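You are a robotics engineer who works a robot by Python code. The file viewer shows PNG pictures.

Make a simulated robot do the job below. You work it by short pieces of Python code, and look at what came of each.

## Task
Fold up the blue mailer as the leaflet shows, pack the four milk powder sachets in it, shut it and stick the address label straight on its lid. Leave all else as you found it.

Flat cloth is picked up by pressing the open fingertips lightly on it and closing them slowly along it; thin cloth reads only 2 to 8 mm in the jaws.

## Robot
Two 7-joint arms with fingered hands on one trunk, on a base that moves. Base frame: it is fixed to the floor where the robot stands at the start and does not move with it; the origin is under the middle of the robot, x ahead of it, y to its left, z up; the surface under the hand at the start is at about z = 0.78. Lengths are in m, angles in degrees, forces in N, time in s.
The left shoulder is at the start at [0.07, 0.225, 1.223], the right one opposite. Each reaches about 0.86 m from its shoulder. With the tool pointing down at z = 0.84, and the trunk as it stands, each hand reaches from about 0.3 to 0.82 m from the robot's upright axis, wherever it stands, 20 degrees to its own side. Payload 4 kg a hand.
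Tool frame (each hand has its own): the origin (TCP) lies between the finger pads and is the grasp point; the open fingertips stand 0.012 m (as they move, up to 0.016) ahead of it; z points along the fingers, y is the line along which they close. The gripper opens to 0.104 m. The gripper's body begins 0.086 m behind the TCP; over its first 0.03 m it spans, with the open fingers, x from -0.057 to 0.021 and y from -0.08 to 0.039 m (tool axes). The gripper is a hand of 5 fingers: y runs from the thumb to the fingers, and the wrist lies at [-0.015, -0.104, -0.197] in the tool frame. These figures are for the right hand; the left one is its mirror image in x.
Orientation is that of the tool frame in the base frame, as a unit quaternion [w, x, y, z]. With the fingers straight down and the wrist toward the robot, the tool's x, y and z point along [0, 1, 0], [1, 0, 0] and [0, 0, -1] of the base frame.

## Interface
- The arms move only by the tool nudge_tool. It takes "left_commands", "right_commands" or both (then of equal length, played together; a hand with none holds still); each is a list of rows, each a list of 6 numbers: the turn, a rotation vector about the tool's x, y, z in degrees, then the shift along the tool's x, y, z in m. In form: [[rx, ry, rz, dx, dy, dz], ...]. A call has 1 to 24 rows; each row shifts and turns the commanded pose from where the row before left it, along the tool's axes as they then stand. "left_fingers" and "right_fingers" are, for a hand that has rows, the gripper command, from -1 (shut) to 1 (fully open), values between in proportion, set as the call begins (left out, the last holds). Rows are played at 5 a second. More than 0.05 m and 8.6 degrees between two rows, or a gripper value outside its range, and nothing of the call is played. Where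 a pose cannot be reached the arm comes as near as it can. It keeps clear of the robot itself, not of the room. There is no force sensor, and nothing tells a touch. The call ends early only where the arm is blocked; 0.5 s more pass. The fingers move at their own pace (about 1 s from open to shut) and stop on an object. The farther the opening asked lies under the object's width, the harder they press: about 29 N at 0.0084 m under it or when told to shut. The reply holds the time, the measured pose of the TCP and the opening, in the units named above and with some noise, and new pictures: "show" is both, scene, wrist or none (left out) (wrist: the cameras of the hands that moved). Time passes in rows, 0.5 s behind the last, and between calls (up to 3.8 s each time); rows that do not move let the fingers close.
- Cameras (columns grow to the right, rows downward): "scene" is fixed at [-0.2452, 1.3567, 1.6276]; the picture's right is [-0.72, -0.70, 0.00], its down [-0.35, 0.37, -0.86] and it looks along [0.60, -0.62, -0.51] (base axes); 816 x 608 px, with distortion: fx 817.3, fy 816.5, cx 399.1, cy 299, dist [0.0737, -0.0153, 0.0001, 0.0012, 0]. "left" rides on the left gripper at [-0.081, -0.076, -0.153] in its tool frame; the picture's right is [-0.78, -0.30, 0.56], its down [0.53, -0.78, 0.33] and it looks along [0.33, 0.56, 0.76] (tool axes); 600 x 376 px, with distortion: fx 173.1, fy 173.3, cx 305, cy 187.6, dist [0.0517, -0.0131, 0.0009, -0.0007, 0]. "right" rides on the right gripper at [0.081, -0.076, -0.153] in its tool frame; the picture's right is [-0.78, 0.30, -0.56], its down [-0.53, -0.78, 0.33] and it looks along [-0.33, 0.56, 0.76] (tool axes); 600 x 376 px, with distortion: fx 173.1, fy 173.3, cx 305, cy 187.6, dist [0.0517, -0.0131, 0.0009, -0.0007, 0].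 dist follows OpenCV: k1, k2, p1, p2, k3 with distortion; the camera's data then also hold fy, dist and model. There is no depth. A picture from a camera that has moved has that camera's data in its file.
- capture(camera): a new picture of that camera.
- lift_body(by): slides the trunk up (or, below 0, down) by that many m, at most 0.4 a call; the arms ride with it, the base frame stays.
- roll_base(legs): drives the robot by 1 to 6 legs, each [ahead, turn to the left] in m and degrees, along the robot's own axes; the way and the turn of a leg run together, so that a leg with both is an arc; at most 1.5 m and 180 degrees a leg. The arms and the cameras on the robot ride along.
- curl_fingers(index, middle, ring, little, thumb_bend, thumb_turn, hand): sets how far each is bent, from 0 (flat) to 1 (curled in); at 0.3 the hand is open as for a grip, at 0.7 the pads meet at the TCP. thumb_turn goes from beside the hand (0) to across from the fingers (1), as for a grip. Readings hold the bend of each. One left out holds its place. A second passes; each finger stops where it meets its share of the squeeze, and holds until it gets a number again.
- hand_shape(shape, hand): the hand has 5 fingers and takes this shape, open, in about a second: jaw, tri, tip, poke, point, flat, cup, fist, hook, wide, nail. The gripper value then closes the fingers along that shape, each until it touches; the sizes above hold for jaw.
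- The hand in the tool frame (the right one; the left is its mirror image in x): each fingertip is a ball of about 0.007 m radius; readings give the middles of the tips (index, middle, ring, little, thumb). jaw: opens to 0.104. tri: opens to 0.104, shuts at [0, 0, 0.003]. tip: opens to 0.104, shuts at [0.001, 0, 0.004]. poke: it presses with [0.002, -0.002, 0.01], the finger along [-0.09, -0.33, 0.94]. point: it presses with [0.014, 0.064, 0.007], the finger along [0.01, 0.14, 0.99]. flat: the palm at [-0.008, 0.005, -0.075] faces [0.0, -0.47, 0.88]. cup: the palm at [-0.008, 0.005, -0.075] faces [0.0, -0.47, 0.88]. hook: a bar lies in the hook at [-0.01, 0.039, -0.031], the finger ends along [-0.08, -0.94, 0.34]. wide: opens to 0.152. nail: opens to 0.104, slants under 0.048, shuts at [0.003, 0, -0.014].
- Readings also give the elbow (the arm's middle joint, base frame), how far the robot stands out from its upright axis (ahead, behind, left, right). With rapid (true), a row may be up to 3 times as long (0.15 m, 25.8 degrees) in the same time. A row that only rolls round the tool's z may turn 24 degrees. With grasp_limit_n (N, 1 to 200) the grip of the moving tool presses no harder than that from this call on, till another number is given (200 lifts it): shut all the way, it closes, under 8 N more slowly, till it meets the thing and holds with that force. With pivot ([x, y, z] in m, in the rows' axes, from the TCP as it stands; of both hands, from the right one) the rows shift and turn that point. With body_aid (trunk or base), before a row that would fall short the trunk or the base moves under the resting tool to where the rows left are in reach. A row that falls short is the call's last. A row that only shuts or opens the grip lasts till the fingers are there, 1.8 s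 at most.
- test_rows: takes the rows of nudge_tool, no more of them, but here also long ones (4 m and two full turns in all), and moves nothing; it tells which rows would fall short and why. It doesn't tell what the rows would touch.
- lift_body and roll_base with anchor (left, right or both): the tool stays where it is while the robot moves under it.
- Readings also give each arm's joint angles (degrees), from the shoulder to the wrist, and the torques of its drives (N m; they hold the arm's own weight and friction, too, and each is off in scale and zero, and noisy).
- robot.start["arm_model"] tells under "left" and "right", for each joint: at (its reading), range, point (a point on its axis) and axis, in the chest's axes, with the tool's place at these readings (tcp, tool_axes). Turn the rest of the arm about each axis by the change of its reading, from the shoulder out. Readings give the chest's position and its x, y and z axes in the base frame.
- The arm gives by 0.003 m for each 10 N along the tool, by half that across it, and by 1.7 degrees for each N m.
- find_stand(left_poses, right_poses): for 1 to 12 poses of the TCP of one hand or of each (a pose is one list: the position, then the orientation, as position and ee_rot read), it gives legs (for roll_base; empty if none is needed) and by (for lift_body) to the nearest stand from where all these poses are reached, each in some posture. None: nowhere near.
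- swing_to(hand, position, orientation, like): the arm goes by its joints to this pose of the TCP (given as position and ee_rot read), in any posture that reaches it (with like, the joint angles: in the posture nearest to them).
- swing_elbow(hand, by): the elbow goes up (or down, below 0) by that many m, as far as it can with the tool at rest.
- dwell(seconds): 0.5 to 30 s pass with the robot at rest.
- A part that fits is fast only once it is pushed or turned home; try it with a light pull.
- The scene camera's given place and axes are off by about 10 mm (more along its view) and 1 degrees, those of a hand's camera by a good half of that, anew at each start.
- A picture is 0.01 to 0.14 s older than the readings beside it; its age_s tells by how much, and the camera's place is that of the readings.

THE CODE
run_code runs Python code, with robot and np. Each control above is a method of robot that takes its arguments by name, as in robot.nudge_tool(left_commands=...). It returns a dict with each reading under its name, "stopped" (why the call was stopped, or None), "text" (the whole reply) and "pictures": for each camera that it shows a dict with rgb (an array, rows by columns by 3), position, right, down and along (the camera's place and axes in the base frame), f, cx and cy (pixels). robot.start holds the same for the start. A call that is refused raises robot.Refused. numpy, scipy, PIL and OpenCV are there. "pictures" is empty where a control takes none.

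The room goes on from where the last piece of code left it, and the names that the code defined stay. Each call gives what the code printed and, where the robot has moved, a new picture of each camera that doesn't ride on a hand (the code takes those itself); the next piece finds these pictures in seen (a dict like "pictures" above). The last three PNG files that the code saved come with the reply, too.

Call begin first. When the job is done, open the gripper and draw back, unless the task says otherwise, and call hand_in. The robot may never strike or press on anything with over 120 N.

Request:
begin()

```text
The code runs in /workdir/runs/start0.
time: 0.0
left_position: [0.557, 0.307, 1.0749]
left_ee_rot: [0.0, 0.707, 0.707, 0.0]
left_width: 0.1036
left_shape: jaw
left_bend: [0.3, 0.3, 0.3, 0.3, 0.3, 0.97]
left_fingertips: [[-0.0056, 0.0578, 0.0023], [0.0102, 0.0586, 0.0044], [0.0283, 0.0605, -0.0005], [0.0435, 0.0571, -0.019], [-0.0006, -0.0593, 0.0023]]
left_joint angles: [44.4, 39.9, -13.6, 110.6, 42.0, -104.2, 24.0]
left_joint torques: [12.92, 5.44, 5.28, 3.13, -0.39, 0.66, 0.0]
left_elbow: [0.2639, 0.4325, 1.0521]
right_position: [0.4679, -0.1623, 0.9793]
right_ee_rot: [0.0, 0.707, 0.707, -0.001]
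right_width: 0.1038
right_shape: jaw
right_bend: [0.3, 0.3, 0.3, 0.3, 0.3, 0.97]
right_fingertips: [[0.006, 0.0589, 0.003], [-0.0113, 0.0594, 0.0037], [-0.0278, 0.0582, 0.0004], [-0.0425, 0.0571, -0.0191], [-0.0005, -0.0593, 0.0026]]
right_joint angles: [21.2, 7.8, -14.8, 131.7, 3.6, -114.3, 17.8]
right_joint torques: [11.09, -0.11, 1.84, 4.7, -0.24, 0.85, -0.12]
right_elbow: [0.2073, -0.2668, 0.9244]
trunk travel left (down, up): [-0.718, 0.222]
robot x, y, heading: [-0.0017, -0.0001, 0.0]
stands out: [0.633, 0.27, 0.511, 0.325]
chest position: [0.001, -0.0009, 1.2231]
chest axes: [[1.0, 0.0, -0.0002], [0.0, 1.0, -0.0001], [0.0002, 0.0001, 1.0]]
at 0 s; pictures: scene
```

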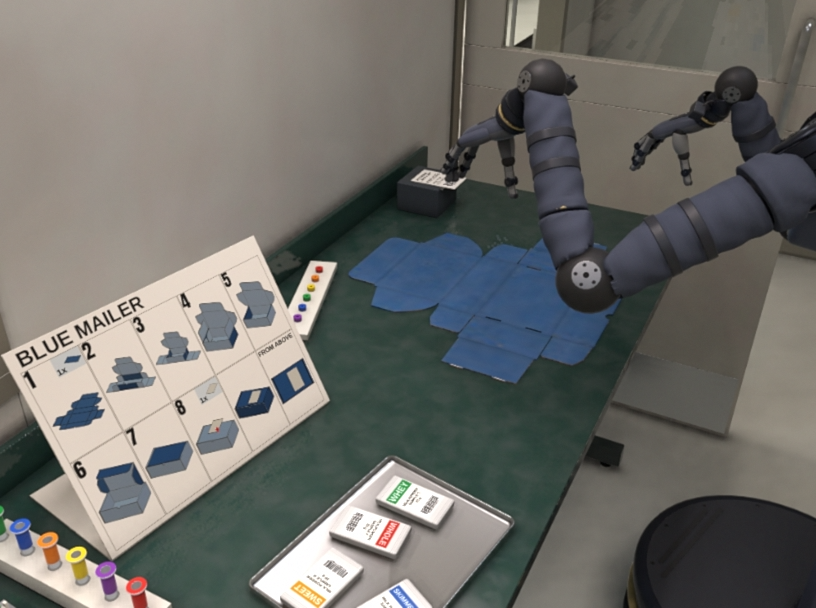

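```python
from PIL import Image
import cv2, json
print(robot.start.keys())
print(json.dumps(robot.start["arm_model"],default=str)[:3000])
def save(p,name,scale=1,crop=None):
    im=Image.fromarray(p['rgb'] if isinstance(p,dict) else p)
    if crop: im=im.crop(crop)
    if scale!=1: im=im.resize((int(im.width*scale),int(im.height*scale)),Image.LANCZOS)
    im.save(name)
def cap(c):
    r=robot.capture(camera=c); return r['pictures'][c]
S=cap('scene'); L=cap('left'); R=cap('right')
print({k:v for k,v in L.items() if k!='rgb'})
print({k:v for k,v in S.items() if k!='rgb'})
save(S,'a.png',3,(0,220,350,570)); save(L,'b.png',2); save(R,'c.png',2)
```

```text
dict_keys(['stopped', 'text', 'time', 'left_position', 'left_ee_rot', 'left_width', 'left_shape', 'left_bend', 'left_fingertips', 'left_joint angles', 'left_joint torques', 'left_elbow', 'right_position', 'right_ee_rot', 'right_width', 'right_shape', 'right_bend', 'right_fingertips', 'right_joint angles', 'right_joint torques', 'right_elbow', 'trunk travel left (down, up)', 'robot x, y, heading', 'stands out', 'chest position', 'chest axes', 'pictures', 'arm_model'])
{"left": {"at": [44.42, 39.9, -13.56, 110.58, 42.0, -104.22, 23.98], "range": [[-66.0, 170.0], [-23.0, 147.0], [-147.0, 147.0], [2.0, 144.0], [-164.0, 164.0], [-115.0, 115.0], [-172.0, 172.0]], "point": [[0.0698, 0.1549, 0.0001], [0.0698, 0.2249, 0.0001], [0.123, 0.2884, -0.0541], [0.263, 0.433, -0.1692], [0.3342, 0.4047, -0.1031], [0.4522, 0.3216, 0.0506], [0.4853, 0.3217, 0.0067]], "axis": [[0.0, -1.0, -0.0001], [0.7141, -0.0001, 0.7001], [-0.537, -0.6415, 0.5477], [0.2692, -0.7457, -0.6095], [-0.5597, 0.3939, -0.7291], [-0.3244, -0.9138, -0.2446], [-0.6017, -0.0002, 0.7987]], "slides": [false, false, false, false, false, false, false], "tcp": [0.5566, 0.3067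, -0.1467], "tool_axes": [[-0.0003, 1.0, 0.0001], [1.0, 0.0003, -0.0001], [-0.0001, 0.0001, -1.0]]}, "right": {"at": [21.19, 7.79, -14.77, 131.65, 3.56, -114.33, 17.82], "range": [[-66.0, 170.0], [-23.0, 147.0], [-147.0, 147.0], [2.0, 144.0], [-164.0, 164.0], [-115.0, 115.0], [-172.0, 172.0]], "point": [[0.0698, -0.1551, 0.0001], [0.0698, -0.2251, 0.0001], [0.1053, -0.2385, -0.0914], [0.2063, -0.2648, -0.2984], [0.2679, -0.2358, -0.2236], [0.3617, -0.177, -0.0442], [0.3948, -0.177, -0.0881]], "axis": [[0.0, -1.0, -0.0001], [-0.9323, 0.0, -0.3616], [0.3583, -0.1354, -0.9237], [0.1903, -0.9581, 0.2142], [0.4448, 0.2787, 0.8512], [0.2442, -0.9521, 0.1841], [0.6019, 0.0, -0.7986]], "slides": [false, false, false, false, false, false, false], "tcp": [0.4662, -0.162, -0.2414], "tool_axes": [[0.0001, 1.0, 0.0001], [1.0, -0.0001, 0.0001], [0.0001, 0.0001, -1.0]]}}
{'position': array([0.4794, 0.2239, 1.2286]), 'right': array([-0.2956, -0.7757, -0.5577]), 'down': array([-0.777 ,  0.5348, -0.3321]), 'along': array([ 0.5558,  0.3352, -0.7608]), 'f': 173.1, 'cx': 305.0, 'cy': 187.6, 'fy': 173.3, 'dist': array([ 0.0517, -0.0131,  0.0009, -0.0007,  0.    ]), 'model': 'radial', 'age_s': 0.022}
{'position': array([-0.2452,  1.3567,  1.6276]), 'right': array([-0.7182, -0.6959,  0.    ]), 'down': array([-0.3542,  0.3656, -0.8607]), 'along': array([ 0.599 , -0.6181, -0.509 ]), 'f': 817.3, 'cx': 399.1, 'cy': 299.0, 'fy': 816.5, 'dist': array([ 0.0737, -0.0153,  0.0001,  0.0012,  0.    ]), 'model': 'radial', 'age_s': 0.04}
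at 0 s; pictures: a.png, b.png, c.png
```

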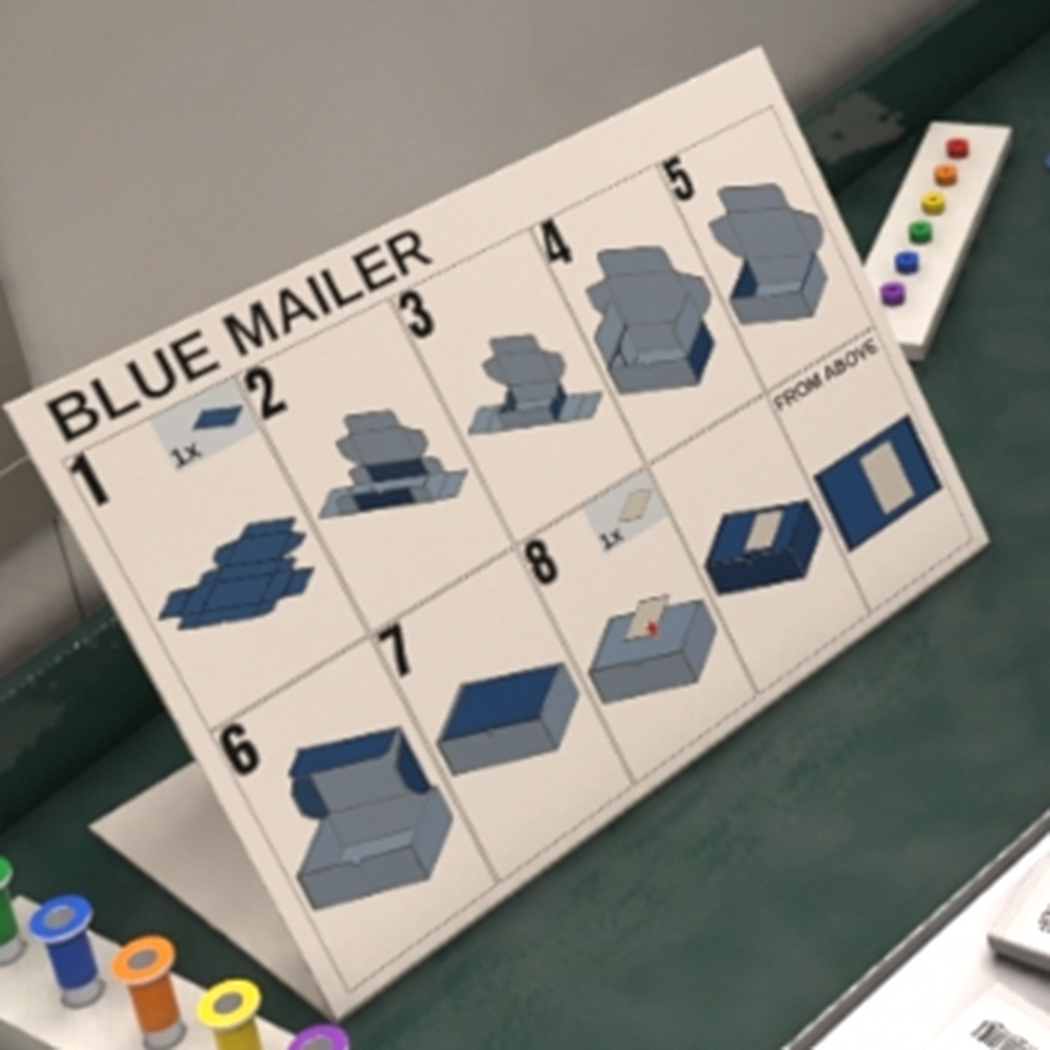

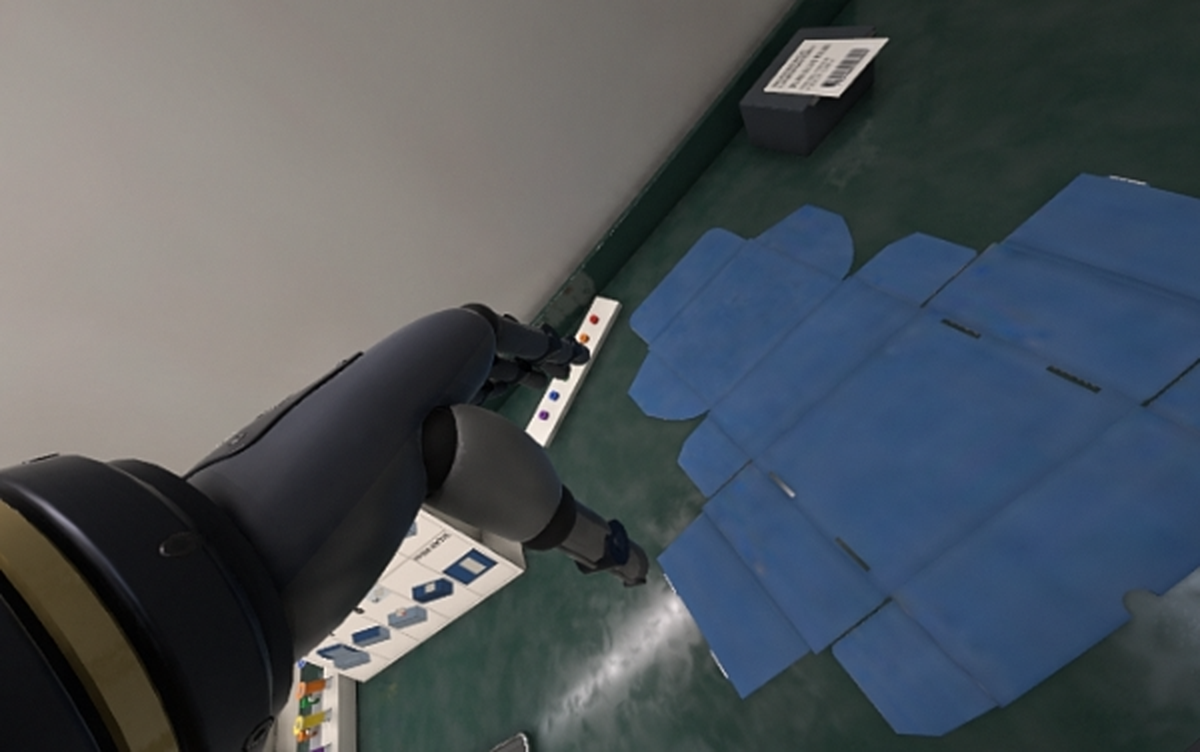

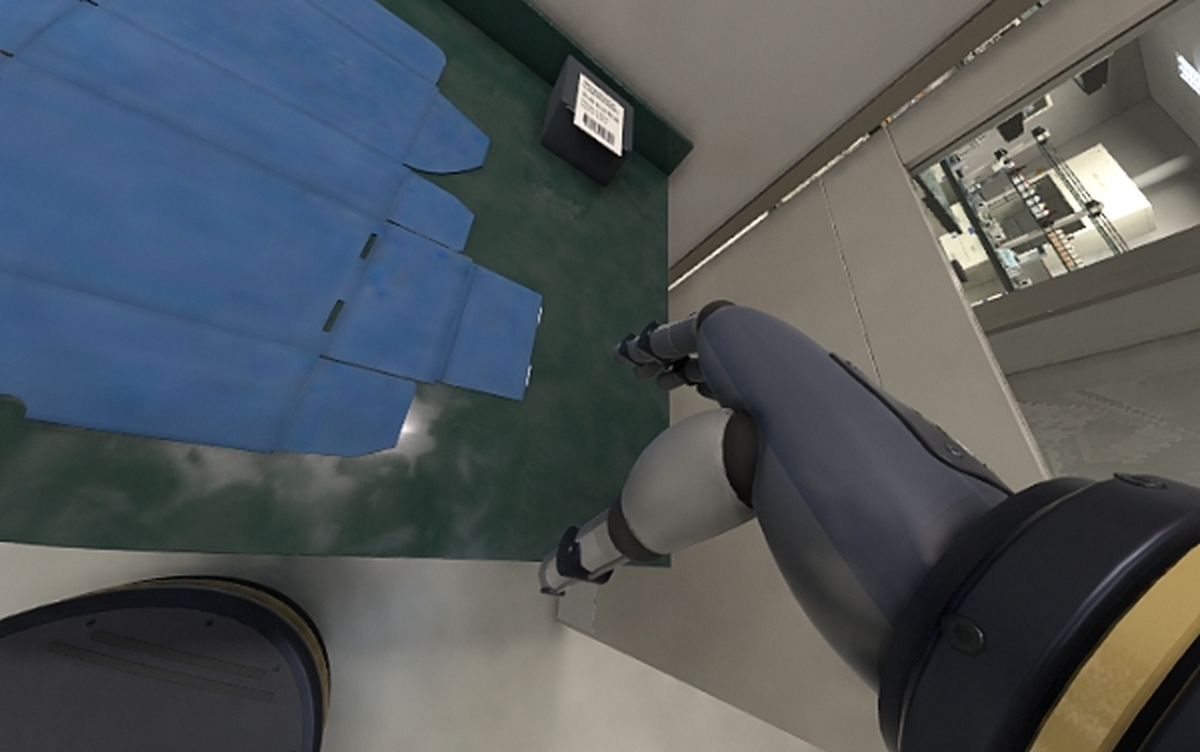

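```python
from scipy.spatial.transform import Rotation as Rot
np.set_printoptions(precision=4,suppress=True,linewidth=150)
def camR(p): return np.array([p['right'],p['down'],p['along']])
def Kof(p): return np.array([[p['f'],0,p['cx']],[0,p.get('fy',p['f']),p['cy']],[0,0,1]])
def proj(p,P):
    P=np.atleast_2d(np.array(P,float)); c=(P-p['position'])@camR(p).T
    x=c[:,0]/c[:,2]; y=c[:,1]/c[:,2]; k1,k2,p1,p2,k3=p['dist']; r2=x*x+y*y
    d=1+k1*r2+k2*r2**2+k3*r2**3
    xd=x*d+2*p1*x*y+p2*(r2+2*x*x); yd=y*d+p1*(r2+2*y*y)+2*p2*x*y
    uv=np.stack([p['f']*xd+p['cx'],p['fy']*yd+p['cy']],1)
    uv[(c[:,2]<=0)|(r2>5)]=-1e4
    return uv
def ray(p,u,v):
    n=cv2.undistortPointsIter(np.array([[[u,v]]],float),Kof(p),np.array(p['dist'],float),None,None,(cv2.TERM_CRITERIA_COUNT,50,0))[0,0]
    d=camR(p).T@np.array([n[0],n[1],1]); return d/np.linalg.norm(d)
def onz(p,u,v,z=0.78):
    d=ray(p,u,v); return p['position']+d*(z-p['position'][2])/d[2]
def tri(obs):
    A=np.zeros((3,3));b=np.zeros(3)
    for p,u,v in obs:
        d=ray(p,u,v);M=np.eye(3)-np.outer(d,d);A+=M;b+=M@p['position']
    X=np.linalg.solve(A,b)
    return X,[float(np.linalg.norm(np.cross(ray(p,u,v),X-p['position']))) for p,u,v in obs]
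def ortho(p,z=0.78,x0=0.3,x1=1.0,y0=-0.4,y1=0.5,res=0.001,grid=0.05):
    xs=np.arange(x1,x0,-res); ys=np.arange(y1,y0,-res)
    X,Y=np.meshgrid(xs,ys,indexing='ij')
    uv=proj(p,np.stack([X.ravel(),Y.ravel(),np.full(X.size,z)],1)).reshape(X.shape+(2,)).astype(np.float32)
    im=cv2.remap(p['rgb'],uv[...,0],uv[...,1],cv2.INTER_CUBIC).copy()
    if grid:
        for gx in np.arange(np.ceil(x0/grid)*grid,x1,grid):
            r=int(round((x1-gx)/res)); im[max(r,0):r+1,::4]=(255,255,0); cv2.putText(im,'%.2f'%gx,(2,r-2),0,0.4,(255,255,0),1)
        for gy in np.arange(np.ceil(y0/grid)*grid,y1,grid):
            c=int(round((y1-gy)/res)); im[::4,max(c,0):c+1]=(255,255,0); cv2.putText(im,'%.2f'%gy,(c+2,12),0,0.4,(255,255,0),1)
    return im
save(ortho(L),'a.png'); save(ortho(R),'b.png'); save(ortho(S,x0=0.2,x1=1.1,y0=-0.5,y1=1.2,res=0.0015,grid=0.1),'c.png')
```

```text
at 0 s; pictures: a.png, b.png, c.png
```

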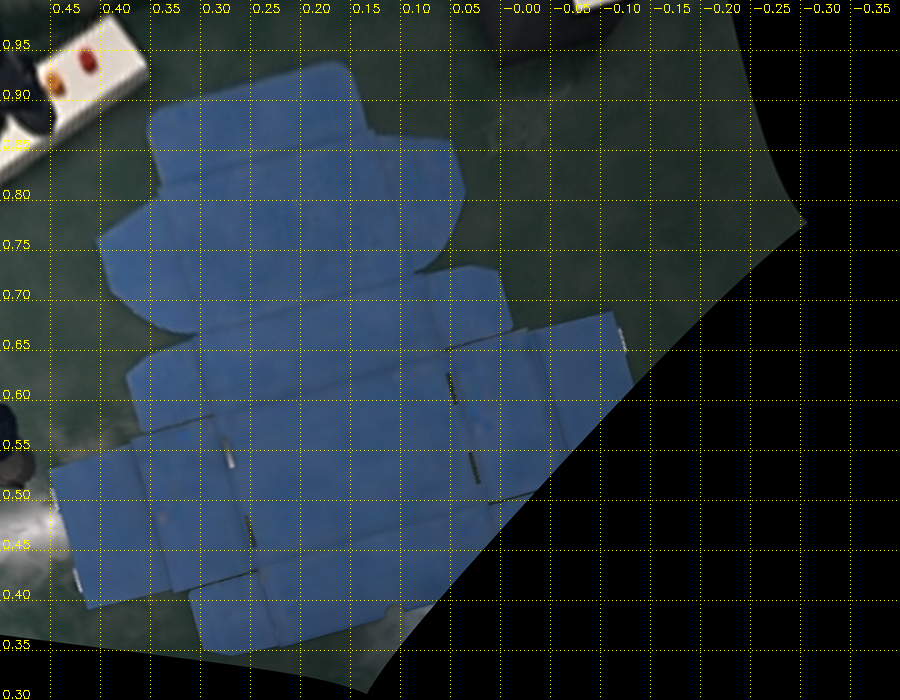

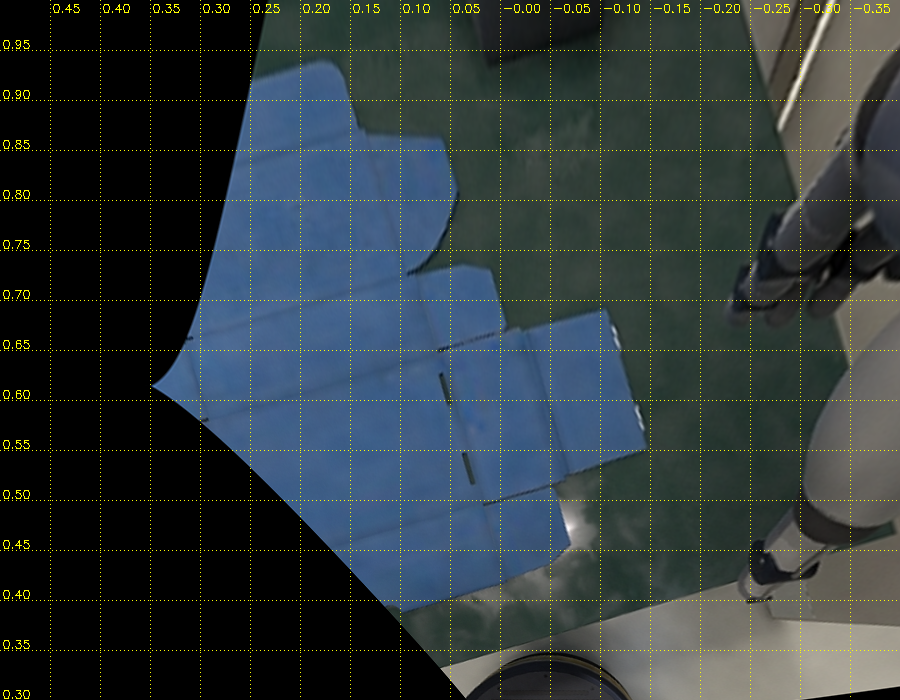

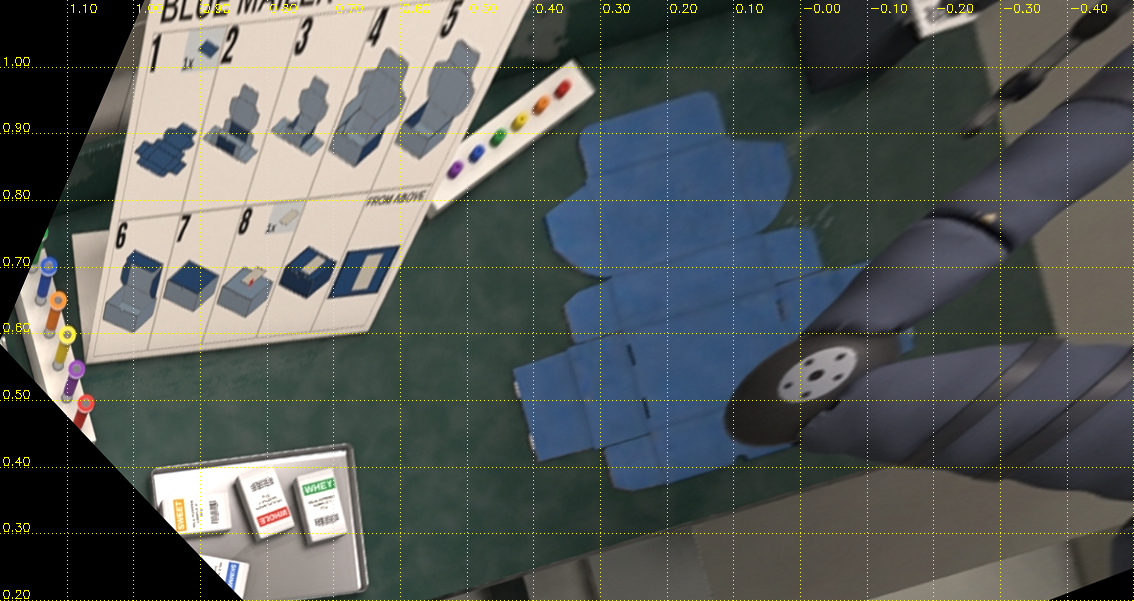

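```python
ims=[cap('scene')['rgb'].astype(np.float32) for i in range(8)]
av=np.mean(ims,0).astype(np.uint8)
src=np.float32([[2,354],[254,236],[330,401],[112,560]])
W,H=1800,1100
M=cv2.getPerspectiveTransform(src,np.float32([[0,0],[W,0],[W,H],[0,H]]))
w=cv2.warpPerspective(av,M,(W,H),flags=cv2.INTER_LANCZOS4)
save(w,'a.png')
print(robot.dwell(seconds=0.5)['time'])
```

```text
0.5
at 1 s; pictures: scene, a.png
```

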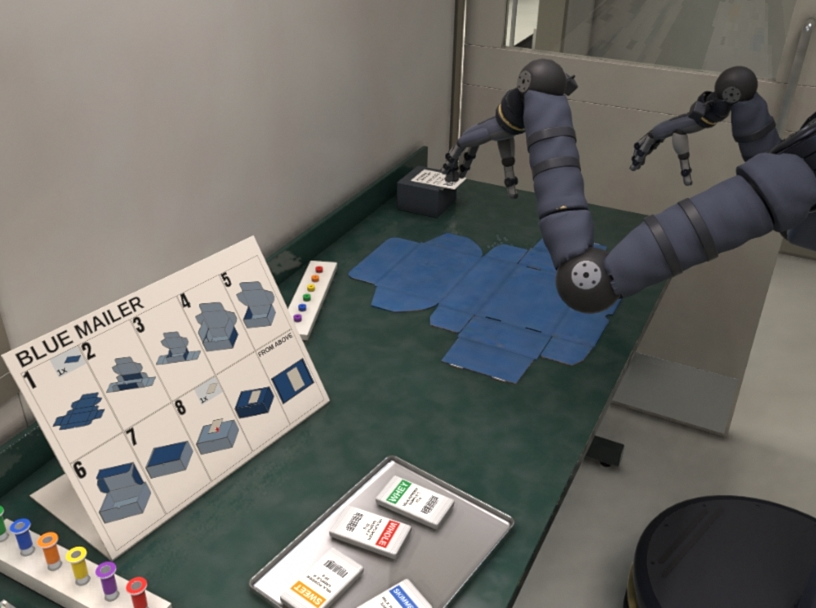

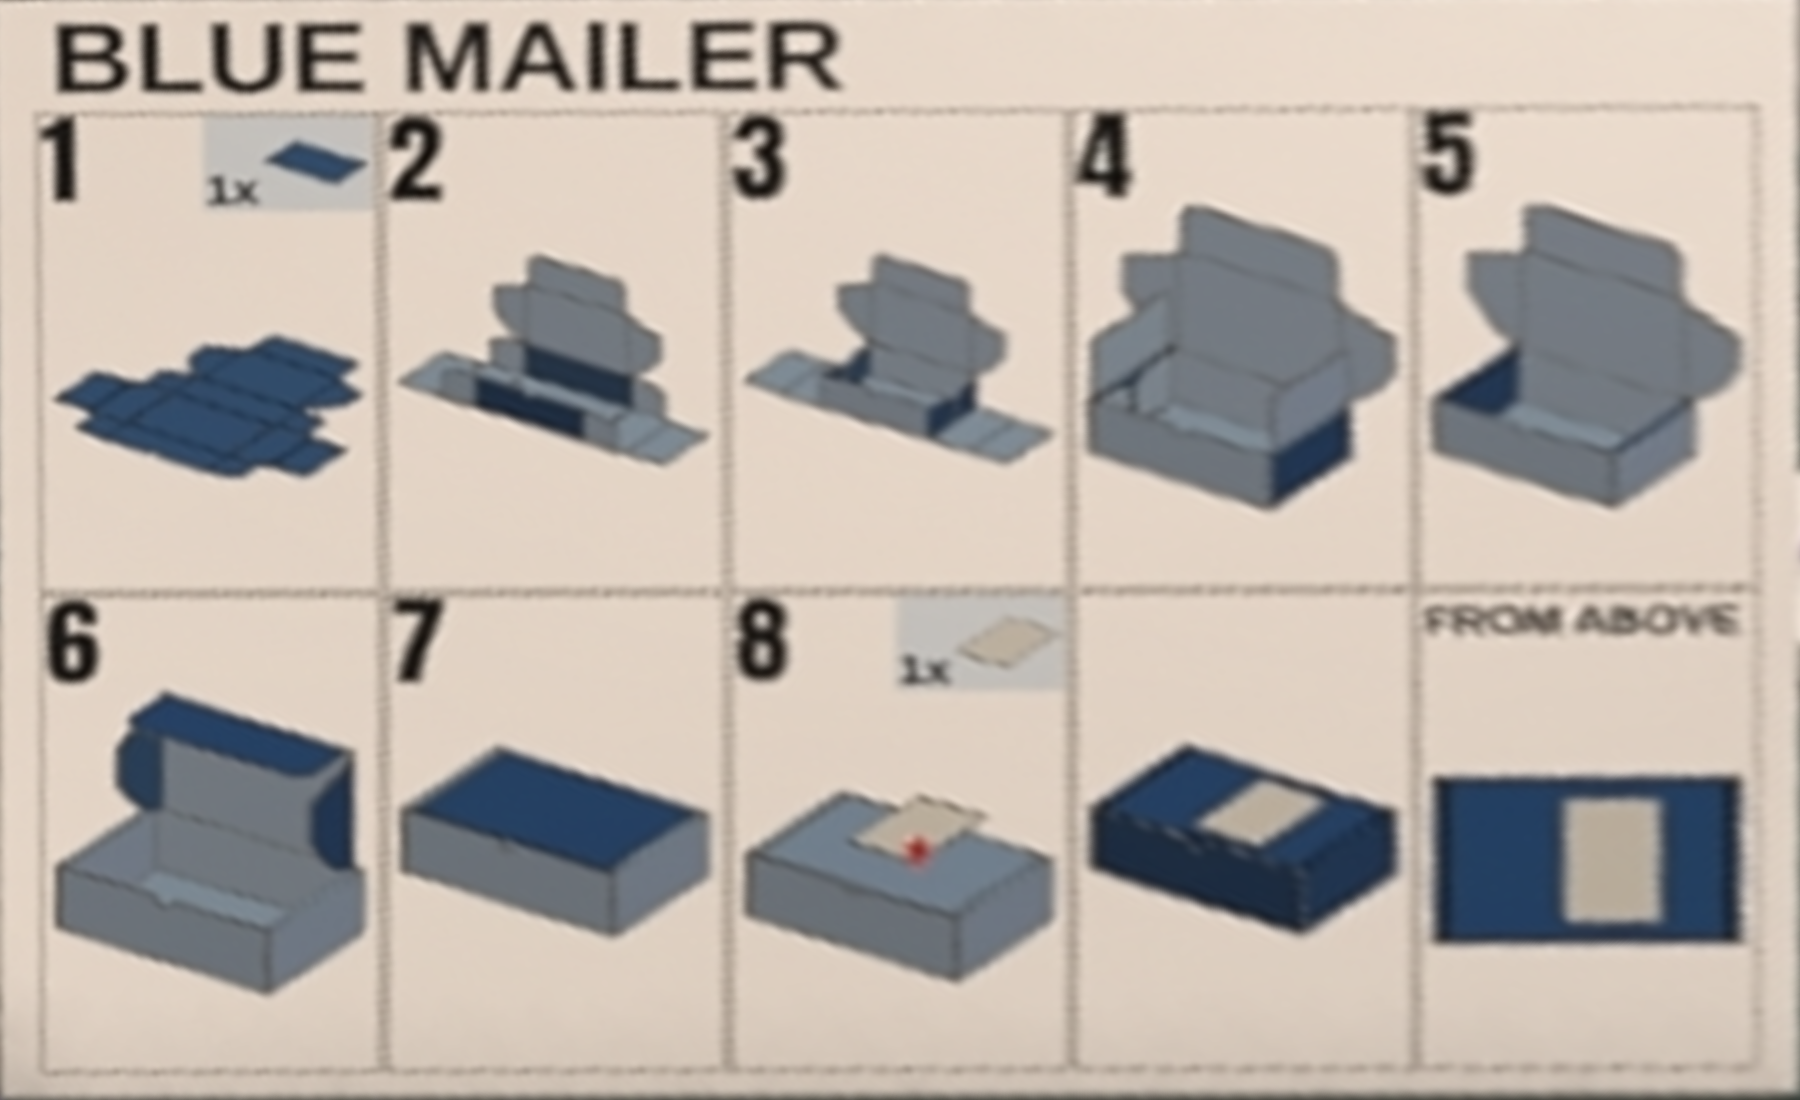

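```python
import time
ST={'r':robot.start}
def upd(r):
    if 'left_position' in r: ST['r']=r
    if r.get('stopped'): print('STOPPED:',r['stopped'])
    return r
def q2R(q): return Rot.from_quat([q[1],q[2],q[3],q[0]]).as_matrix()
def R2q(R):
    q=Rot.from_matrix(R).as_quat(); return [float(q[3]),float(q[0]),float(q[1]),float(q[2])]
def Rz(a): return Rot.from_euler('z',a,degrees=True).as_matrix()
def Rx(a): return Rot.from_euler('x',a,degrees=True).as_matrix()
def Ry(a): return Rot.from_euler('y',a,degrees=True).as_matrix()
def meas(h,r=None):
    r=r or ST['r']; return np.array(r[h+'_position']),q2R(r[h+'_ee_rot'])
r=upd(robot.roll_base(legs=[[0,15.8]]))
print(r['text'])
L=cap('left'); R=cap('right')
save(L,'b.png',2); save(R,'c.png',2)
```

```text
time: 2.2
left_position: [0.4509, 0.4485, 1.0756]
left_ee_rot: [0.0, 0.603, 0.798, -0.001]
left_width: 0.1036
left_shape: jaw
left_bend: [0.3, 0.3, 0.3, 0.3, 0.3, 0.97]
left_fingertips: [[-0.0056, 0.0578, 0.0023], [0.0102, 0.0586, 0.0044], [0.0283, 0.0605, -0.0005], [0.0435, 0.0571, -0.019], [-0.0006, -0.0593, 0.0023]]
left_joint angles: [44.5, 39.9, -13.6, 110.5, 41.9, -104.2, 24.0]
left_joint torques: [13.1, 4.95, 5.1, 2.55, -0.4, 0.68, -0.05]
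left_elbow: [0.1385, 0.4874, 1.0515]
right_position: [0.4926, -0.0271, 0.9821]
right_ee_rot: [0.0, 0.603, 0.798, 0.0]
right_width: 0.1038
right_shape: jaw
right_bend: [0.3, 0.3, 0.3, 0.3, 0.3, 0.97]
right_fingertips: [[0.006, 0.0589, 0.003], [-0.0113, 0.0594, 0.0037], [-0.0278, 0.0582, 0.0004], [-0.0425, 0.0571, -0.0191], [-0.0005, -0.0593, 0.0026]]
right_joint angles: [21.3, 7.8, -14.8, 131.6, 3.6, -114.4, 17.8]
right_joint torques: [10.75, -0.01, 1.76, 4.6, -0.26, 0.83, -0.1]
right_elbow: [0.2748, -0.198, 0.9245]
trunk travel left (down, up): [-0.718, 0.222]
robot x, y, heading: [0.0013, -0.0008, 15.8]
stands out: [0.633, 0.27, 0.512, 0.324]
chest position: [0.0006, -0.0004, 1.2231]
chest axes: [[0.9617, 0.2741, 0.0], [-0.2741, 0.9617, -0.0006], [-0.0002, 0.0006, 1.0]]
at 2 s; pictures: scene, b.png, c.png
```

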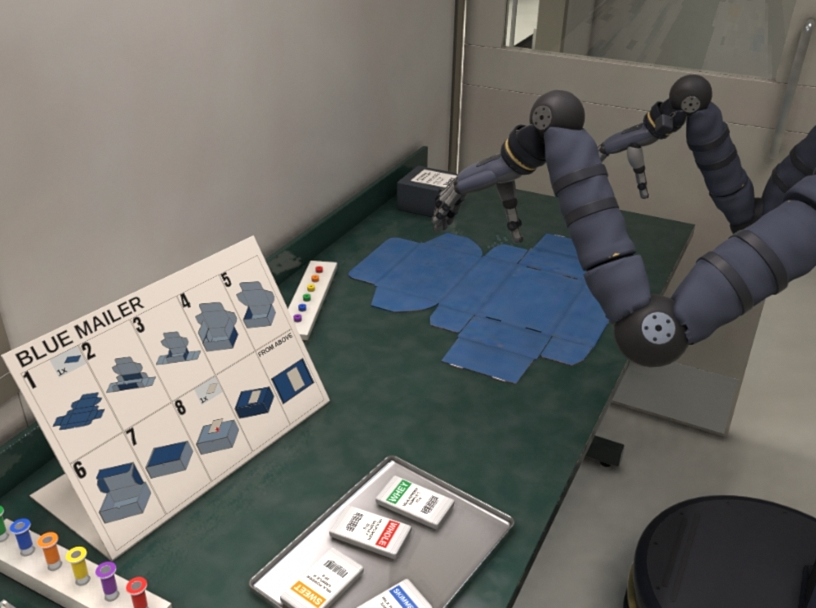

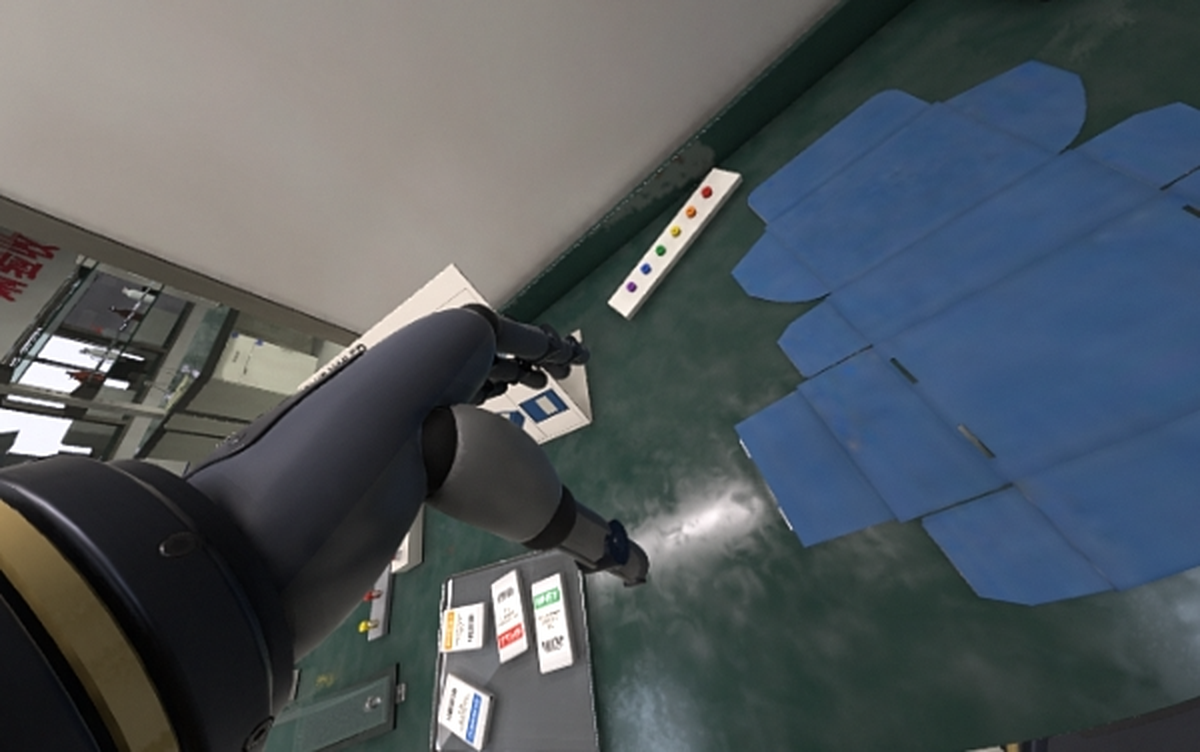

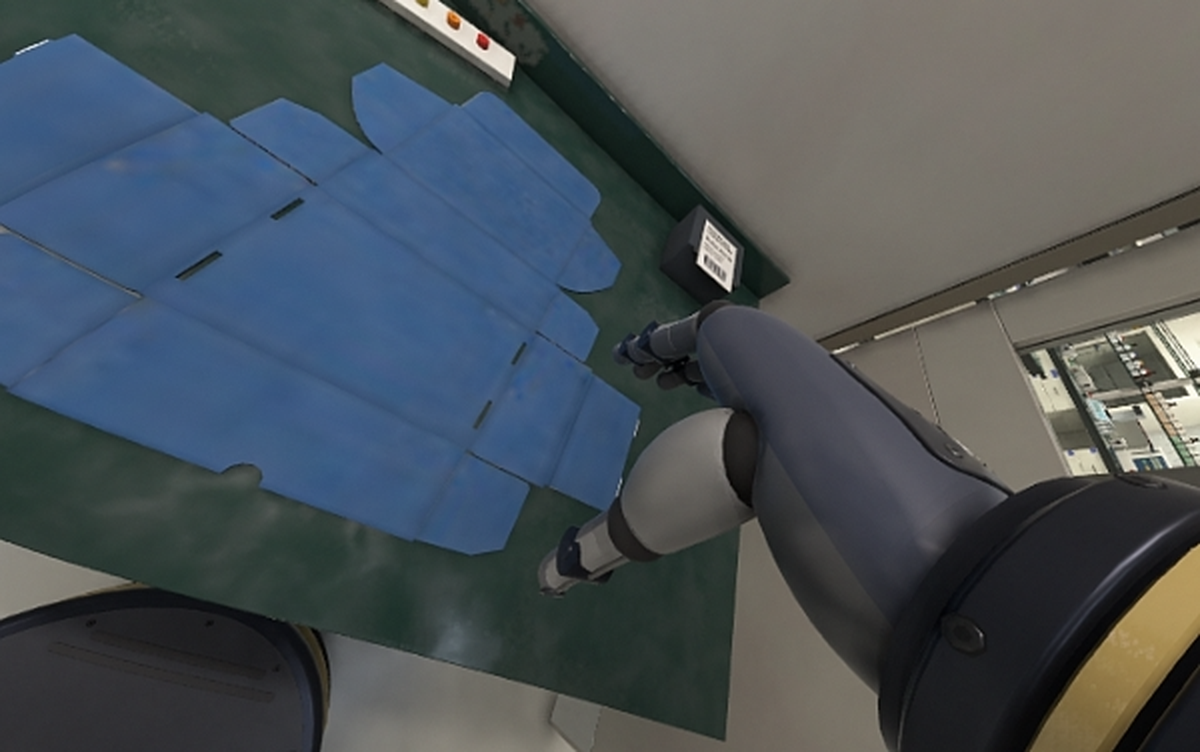

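```python
TH=15.8
RT=Rz(TH)   # table frame -> base
def toT(p):
    q=dict(p)
    for k in ('position','right','down','along'): q[k]=RT.T@np.array(p[k])
    return q
def meas(h,r=None):
    r=r or ST['r']; return RT.T@np.array(r[h+'_position']),RT.T@q2R(r[h+'_ee_rot'])
def cap(c):
    r=robot.capture(camera=c); upd(r); p=toT(r['pictures'][c]); p['cam']=c
    if c!='scene': p['tool']=meas(c)
    return p
CMD={h:meas(h) for h in ('left','right')}
def sync(h=None):
    for k in ([h] if h else ['left','right']): CMD[k]=meas(k)
D0=np.array([[0,1,0],[1,0,0],[0,0,-1.]]).T  # tool down
def interp(a,b,t):
    rv=Rot.from_matrix(a[1].T@b[1]).as_rotvec()
    return a[0]+(b[0]-a[0])*t, a[1]@Rot.from_rotvec(rv*t).as_matrix()
def dist(a,b): return np.linalg.norm(b[0]-a[0]),np.degrees(Rot.from_matrix(a[1].T@b[1]).magnitude())
def row(a,b):
    return list(map(float,np.r_[np.degrees(Rot.from_matrix(a[1].T@b[1]).as_rotvec()),a[1].T@(b[0]-a[0])]))
def plan(W,step,astep):
    hs=list(W); n=len(W[hs[0]]); P={h:[CMD[h]] for h in hs}
    for i in range(n):
        tg={h:(np.array(W[h][i][0],float) if W[h][i][0] is not None else P[h][-1][0],W[h][i][1] if W[h][i][1] is not None else P[h][-1][1]) for h in hs}
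        k=max(1,max(int(np.ceil(max(dist(P[h][-1],tg[h])[0]/step,dist(P[h][-1],tg[h])[1]/astep)-1e-6)) for h in hs))
        for h in hs:
            a=P[h][-1]; P[h]+= [interp(a,tg[h],(j+1)/k) for j in range(k)]
    return P
def test(left=None,right=None):
    W={h:w for h,w in (('left',left),('right',right)) if w is not None}
    W={h:([w] if isinstance(w,tuple) else w) for h,w in W.items()}
    P=plan(W,10,170)
    r=robot.test_rows(**{h+'_commands':[row(P[h][i],P[h][i+1]) for i in range(len(P[h])-1)] for h in W})
    print(r['text']); return r
def move(left=None,right=None,lf=None,rf=None,step=0.03,astep=7,quiet=False,**kw):
    W={h:w for h,w in (('left',left),('right',right)) if w is not None}
    W={h:([w] if isinstance(w,tuple) else w) for h,w in W.items()}
    P=plan(W,step,astep); n=len(next(iter(P.values())))-1; i=0; ok=True
    while i<n:
        j=min(n,i+24)
        a={h+'_commands':[row(P[h][k],P[h][k+1]) for k in range(i,j)] for h in W}
        if lf is not None: a['left_fingers']=float(lf)
        if rf is not None: a['right_fingers']=float(rf)
        r=upd(robot.nudge_tool(**a,**kw))
        for h in W: CMD[h]=P[h][j]
        if r.get('stopped'):
            print(r['text'][:600]); ok=False
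            for h in W: sync(h)
            break
        i=j
    if not quiet:
        for h in W:
            m=meas(h); print(h,'at',m[0],'err mm',np.round((m[0]-P[h][-1][0])*1000,1),'ang %.1f'%dist(m,P[h][-1])[1],'w',ST['r'][h+'_width'],'J',ST['r'][h+'_joint angles'])
    return ok
views=[]
views+= [cap('left'),cap('right')]
print(CMD)
move(left=([0.56,0.18,1.05],D0),right=([0.56,-0.18,1.05],D0))
views+= [cap('left'),cap('right')]
save(ortho(views[-2],x0=0.3,x1=1.05,y0=-0.45,y1=0.45),'a.png'); save(ortho(views[-1],x0=0.3,x1=1.05,y0=-0.45,y1=0.45),'b.png')
```

```text
{'left': (array([0.556 , 0.3088, 1.0756]), array([[-0.0008,  1.    , -0.0016],
       [ 1.    ,  0.0008, -0.0012],
       [-0.0012, -0.0016, -1.    ]])), 'right': (array([ 0.4666, -0.1602,  0.9821]), array([[-0.0008,  1.    ,  0.    ],
       [ 1.    ,  0.0008,  0.    ],
       [ 0.    ,  0.    , -1.    ]]))}
left at [0.5615 0.1788 1.0488] err mm [ 1.5 -1.2 -1.2] ang 0.2 w 0.1036 J [48.2, 26.0, -28.2, 112.5, 29.6, -108.0, 36.1]
right at [ 0.5606 -0.1792  1.0482] err mm [ 0.6  0.8 -1.8] ang 0.2 w 0.1038 J [42.5, 14.4, -16.5, 112.9, 16.8, -113.2, 22.4]
at 4 s; pictures: scene, a.png, b.png
```

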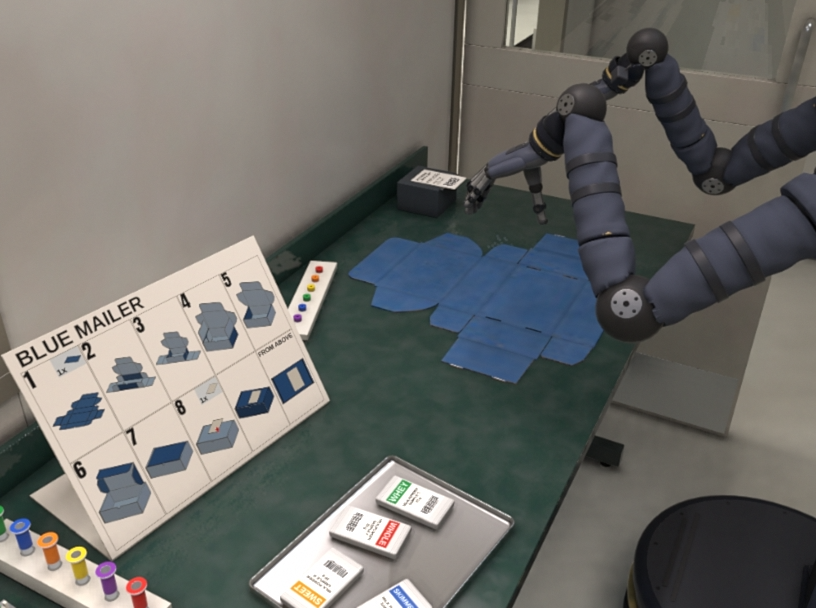

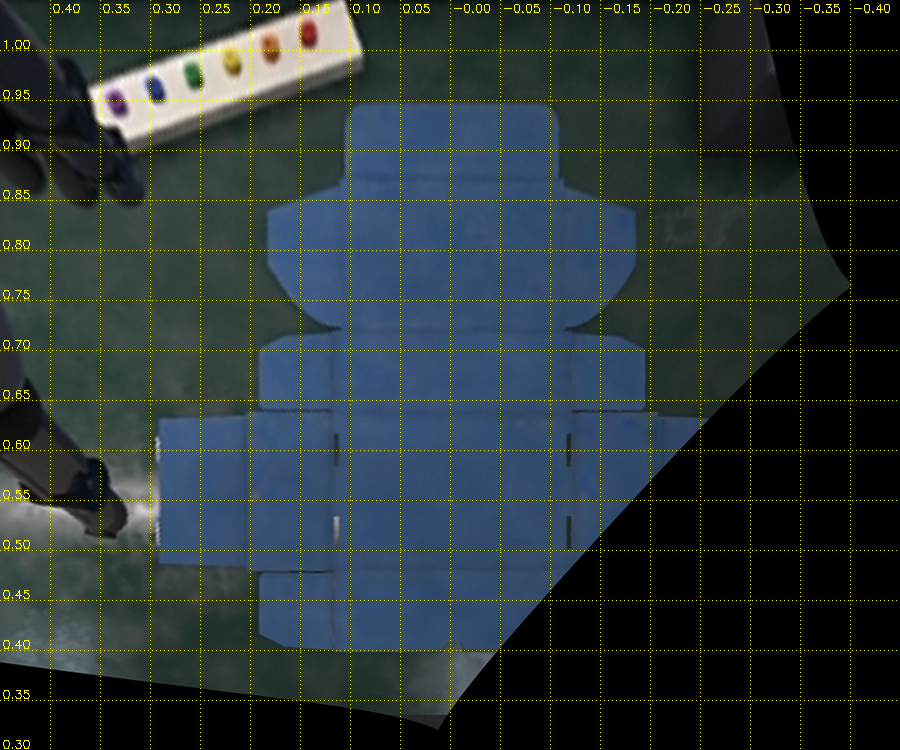

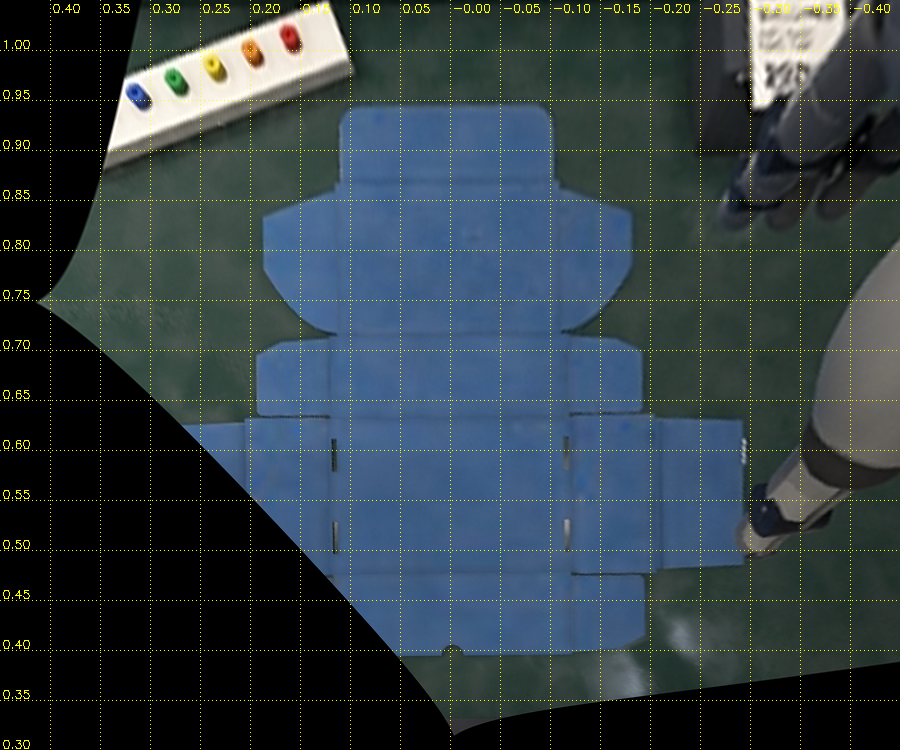

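```python
def mir(p,R):
    M=np.diag([1,-1,1.]); return (M@np.array(p,float), M@R@np.diag([-1,1,1.]))
poses=[([0.56,-0.12,0.93],Rz(20)@D0),
       ([0.60,-0.16,0.90],Rz(55)@Ry(-15)@D0),
       ([0.62,-0.14,0.90],Ry(-35)@D0),
       ([0.68,-0.18,0.92],Rz(-20)@Ry(-10)@D0),
       ([0.58,-0.20,0.93],Rx(30)@Ry(-20)@D0),
       ([0.58,-0.22,0.90],Rx(-25)@Ry(-25)@D0)]
for p,R in poses:
    ok=move(left=mir(p,R),right=(p,R))
    robot.dwell(seconds=0.5)
    views+=[cap('left'),cap('right')]
def sheet(ims,cols=2):
    ims=[i['rgb'] if isinstance(i,dict) else i for i in ims]
    while len(ims)%cols: ims.append(np.zeros_like(ims[0]))
    return np.vstack([np.hstack(ims[i:i+cols]) for i in range(0,len(ims),cols)])
save(sheet(views[4:10]),'a.png'); save(sheet(views[10:]),'b.png')
```

```text
left at [0.5618 0.1174 0.9274] err mm [ 1.8 -2.6 -2.6] ang 0.2 w 0.1036 J [36.6, 25.1, -35.3, 106.5, 30.4, -85.1, 22.0]
right at [ 0.5612 -0.1231  0.9275] err mm [ 1.2 -3.1 -2.5] ang 0.3 w 0.1037 J [29.5, 14.7, -22.4, 107.2, 21.6, -90.8, 9.9]
left at [0.6005 0.1599 0.8996] err mm [ 0.5 -0.1 -0.4] ang 0.2 w 0.1036 J [34.4, 33.7, -29.4, 88.2, 72.4, -60.0, -35.7]
right at [ 0.6003 -0.1601  0.8996] err mm [ 0.3 -0.1 -0.4] ang 0.3 w 0.1037 J [29.1, 24.1, -14.5, 88.6, 63.6, -70.5, -40.7]
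left at [0.6217 0.1386 0.8991] err mm [ 1.7 -1.4 -0.9] ang 0.3 w 0.1036 J [10.0, 6.3, -18.3, 104.9, -18.4, -44.8, 27.6]
right at [ 0.6201 -0.1395  0.8988] err mm [ 0.1  0.5 -1.2] ang 0.1 w 0.1037 J [7.9, 0.4, -12.7, 105.3, -16.7, -43.0, 18.3]
left at [0.6811 0.1785 0.9193] err mm [ 1.1 -1.5 -0.7] ang 0.2 w 0.1036 J [38.8, 9.6, -26.4, 84.6, -7.3, -81.2, 42.3]
right at [ 0.6794 -0.1806  0.9183] err mm [-0.6 -0.6 -1.7] ang 0.2 w 0.1037 J [36.3, 4.7, -19.3, 85.1, -12.5, -80.5, 36.3]
left at [0.58   0.1984 0.9276] err mm [ 0.  -1.6 -2.4] ang 0.1 w 0.1036 J [10.1, 27.5, -9.4, 112.3, 29.6, -53.1, 36.7]
right at [ 0.5799 -0.2013  0.9292] err mm [-0.1 -1.3 -0.8] ang 0.2 w 0.1037 J [9.2, 24.3, -5.9, 112.4, 30.7, -55.0, 32.1]
left at [0.5814 0.2197 0.9009] err mm [ 1.4 -0.3  0.9] ang 0.4 w 0.1036 J [15.7, 25.3, -31.6, 112.6, -19.2, -68.3, 25.4]
right at [ 0.5816 -0.2205  0.8992] err mm [ 1.6 -0.5 -0.8] ang 0.2 w 0.1037 J [13.6, 22.4, -27.6, 112.7, -19.3, -67.1, 21.1]
at 18 s; pictures: scene, a.png, b.png
```

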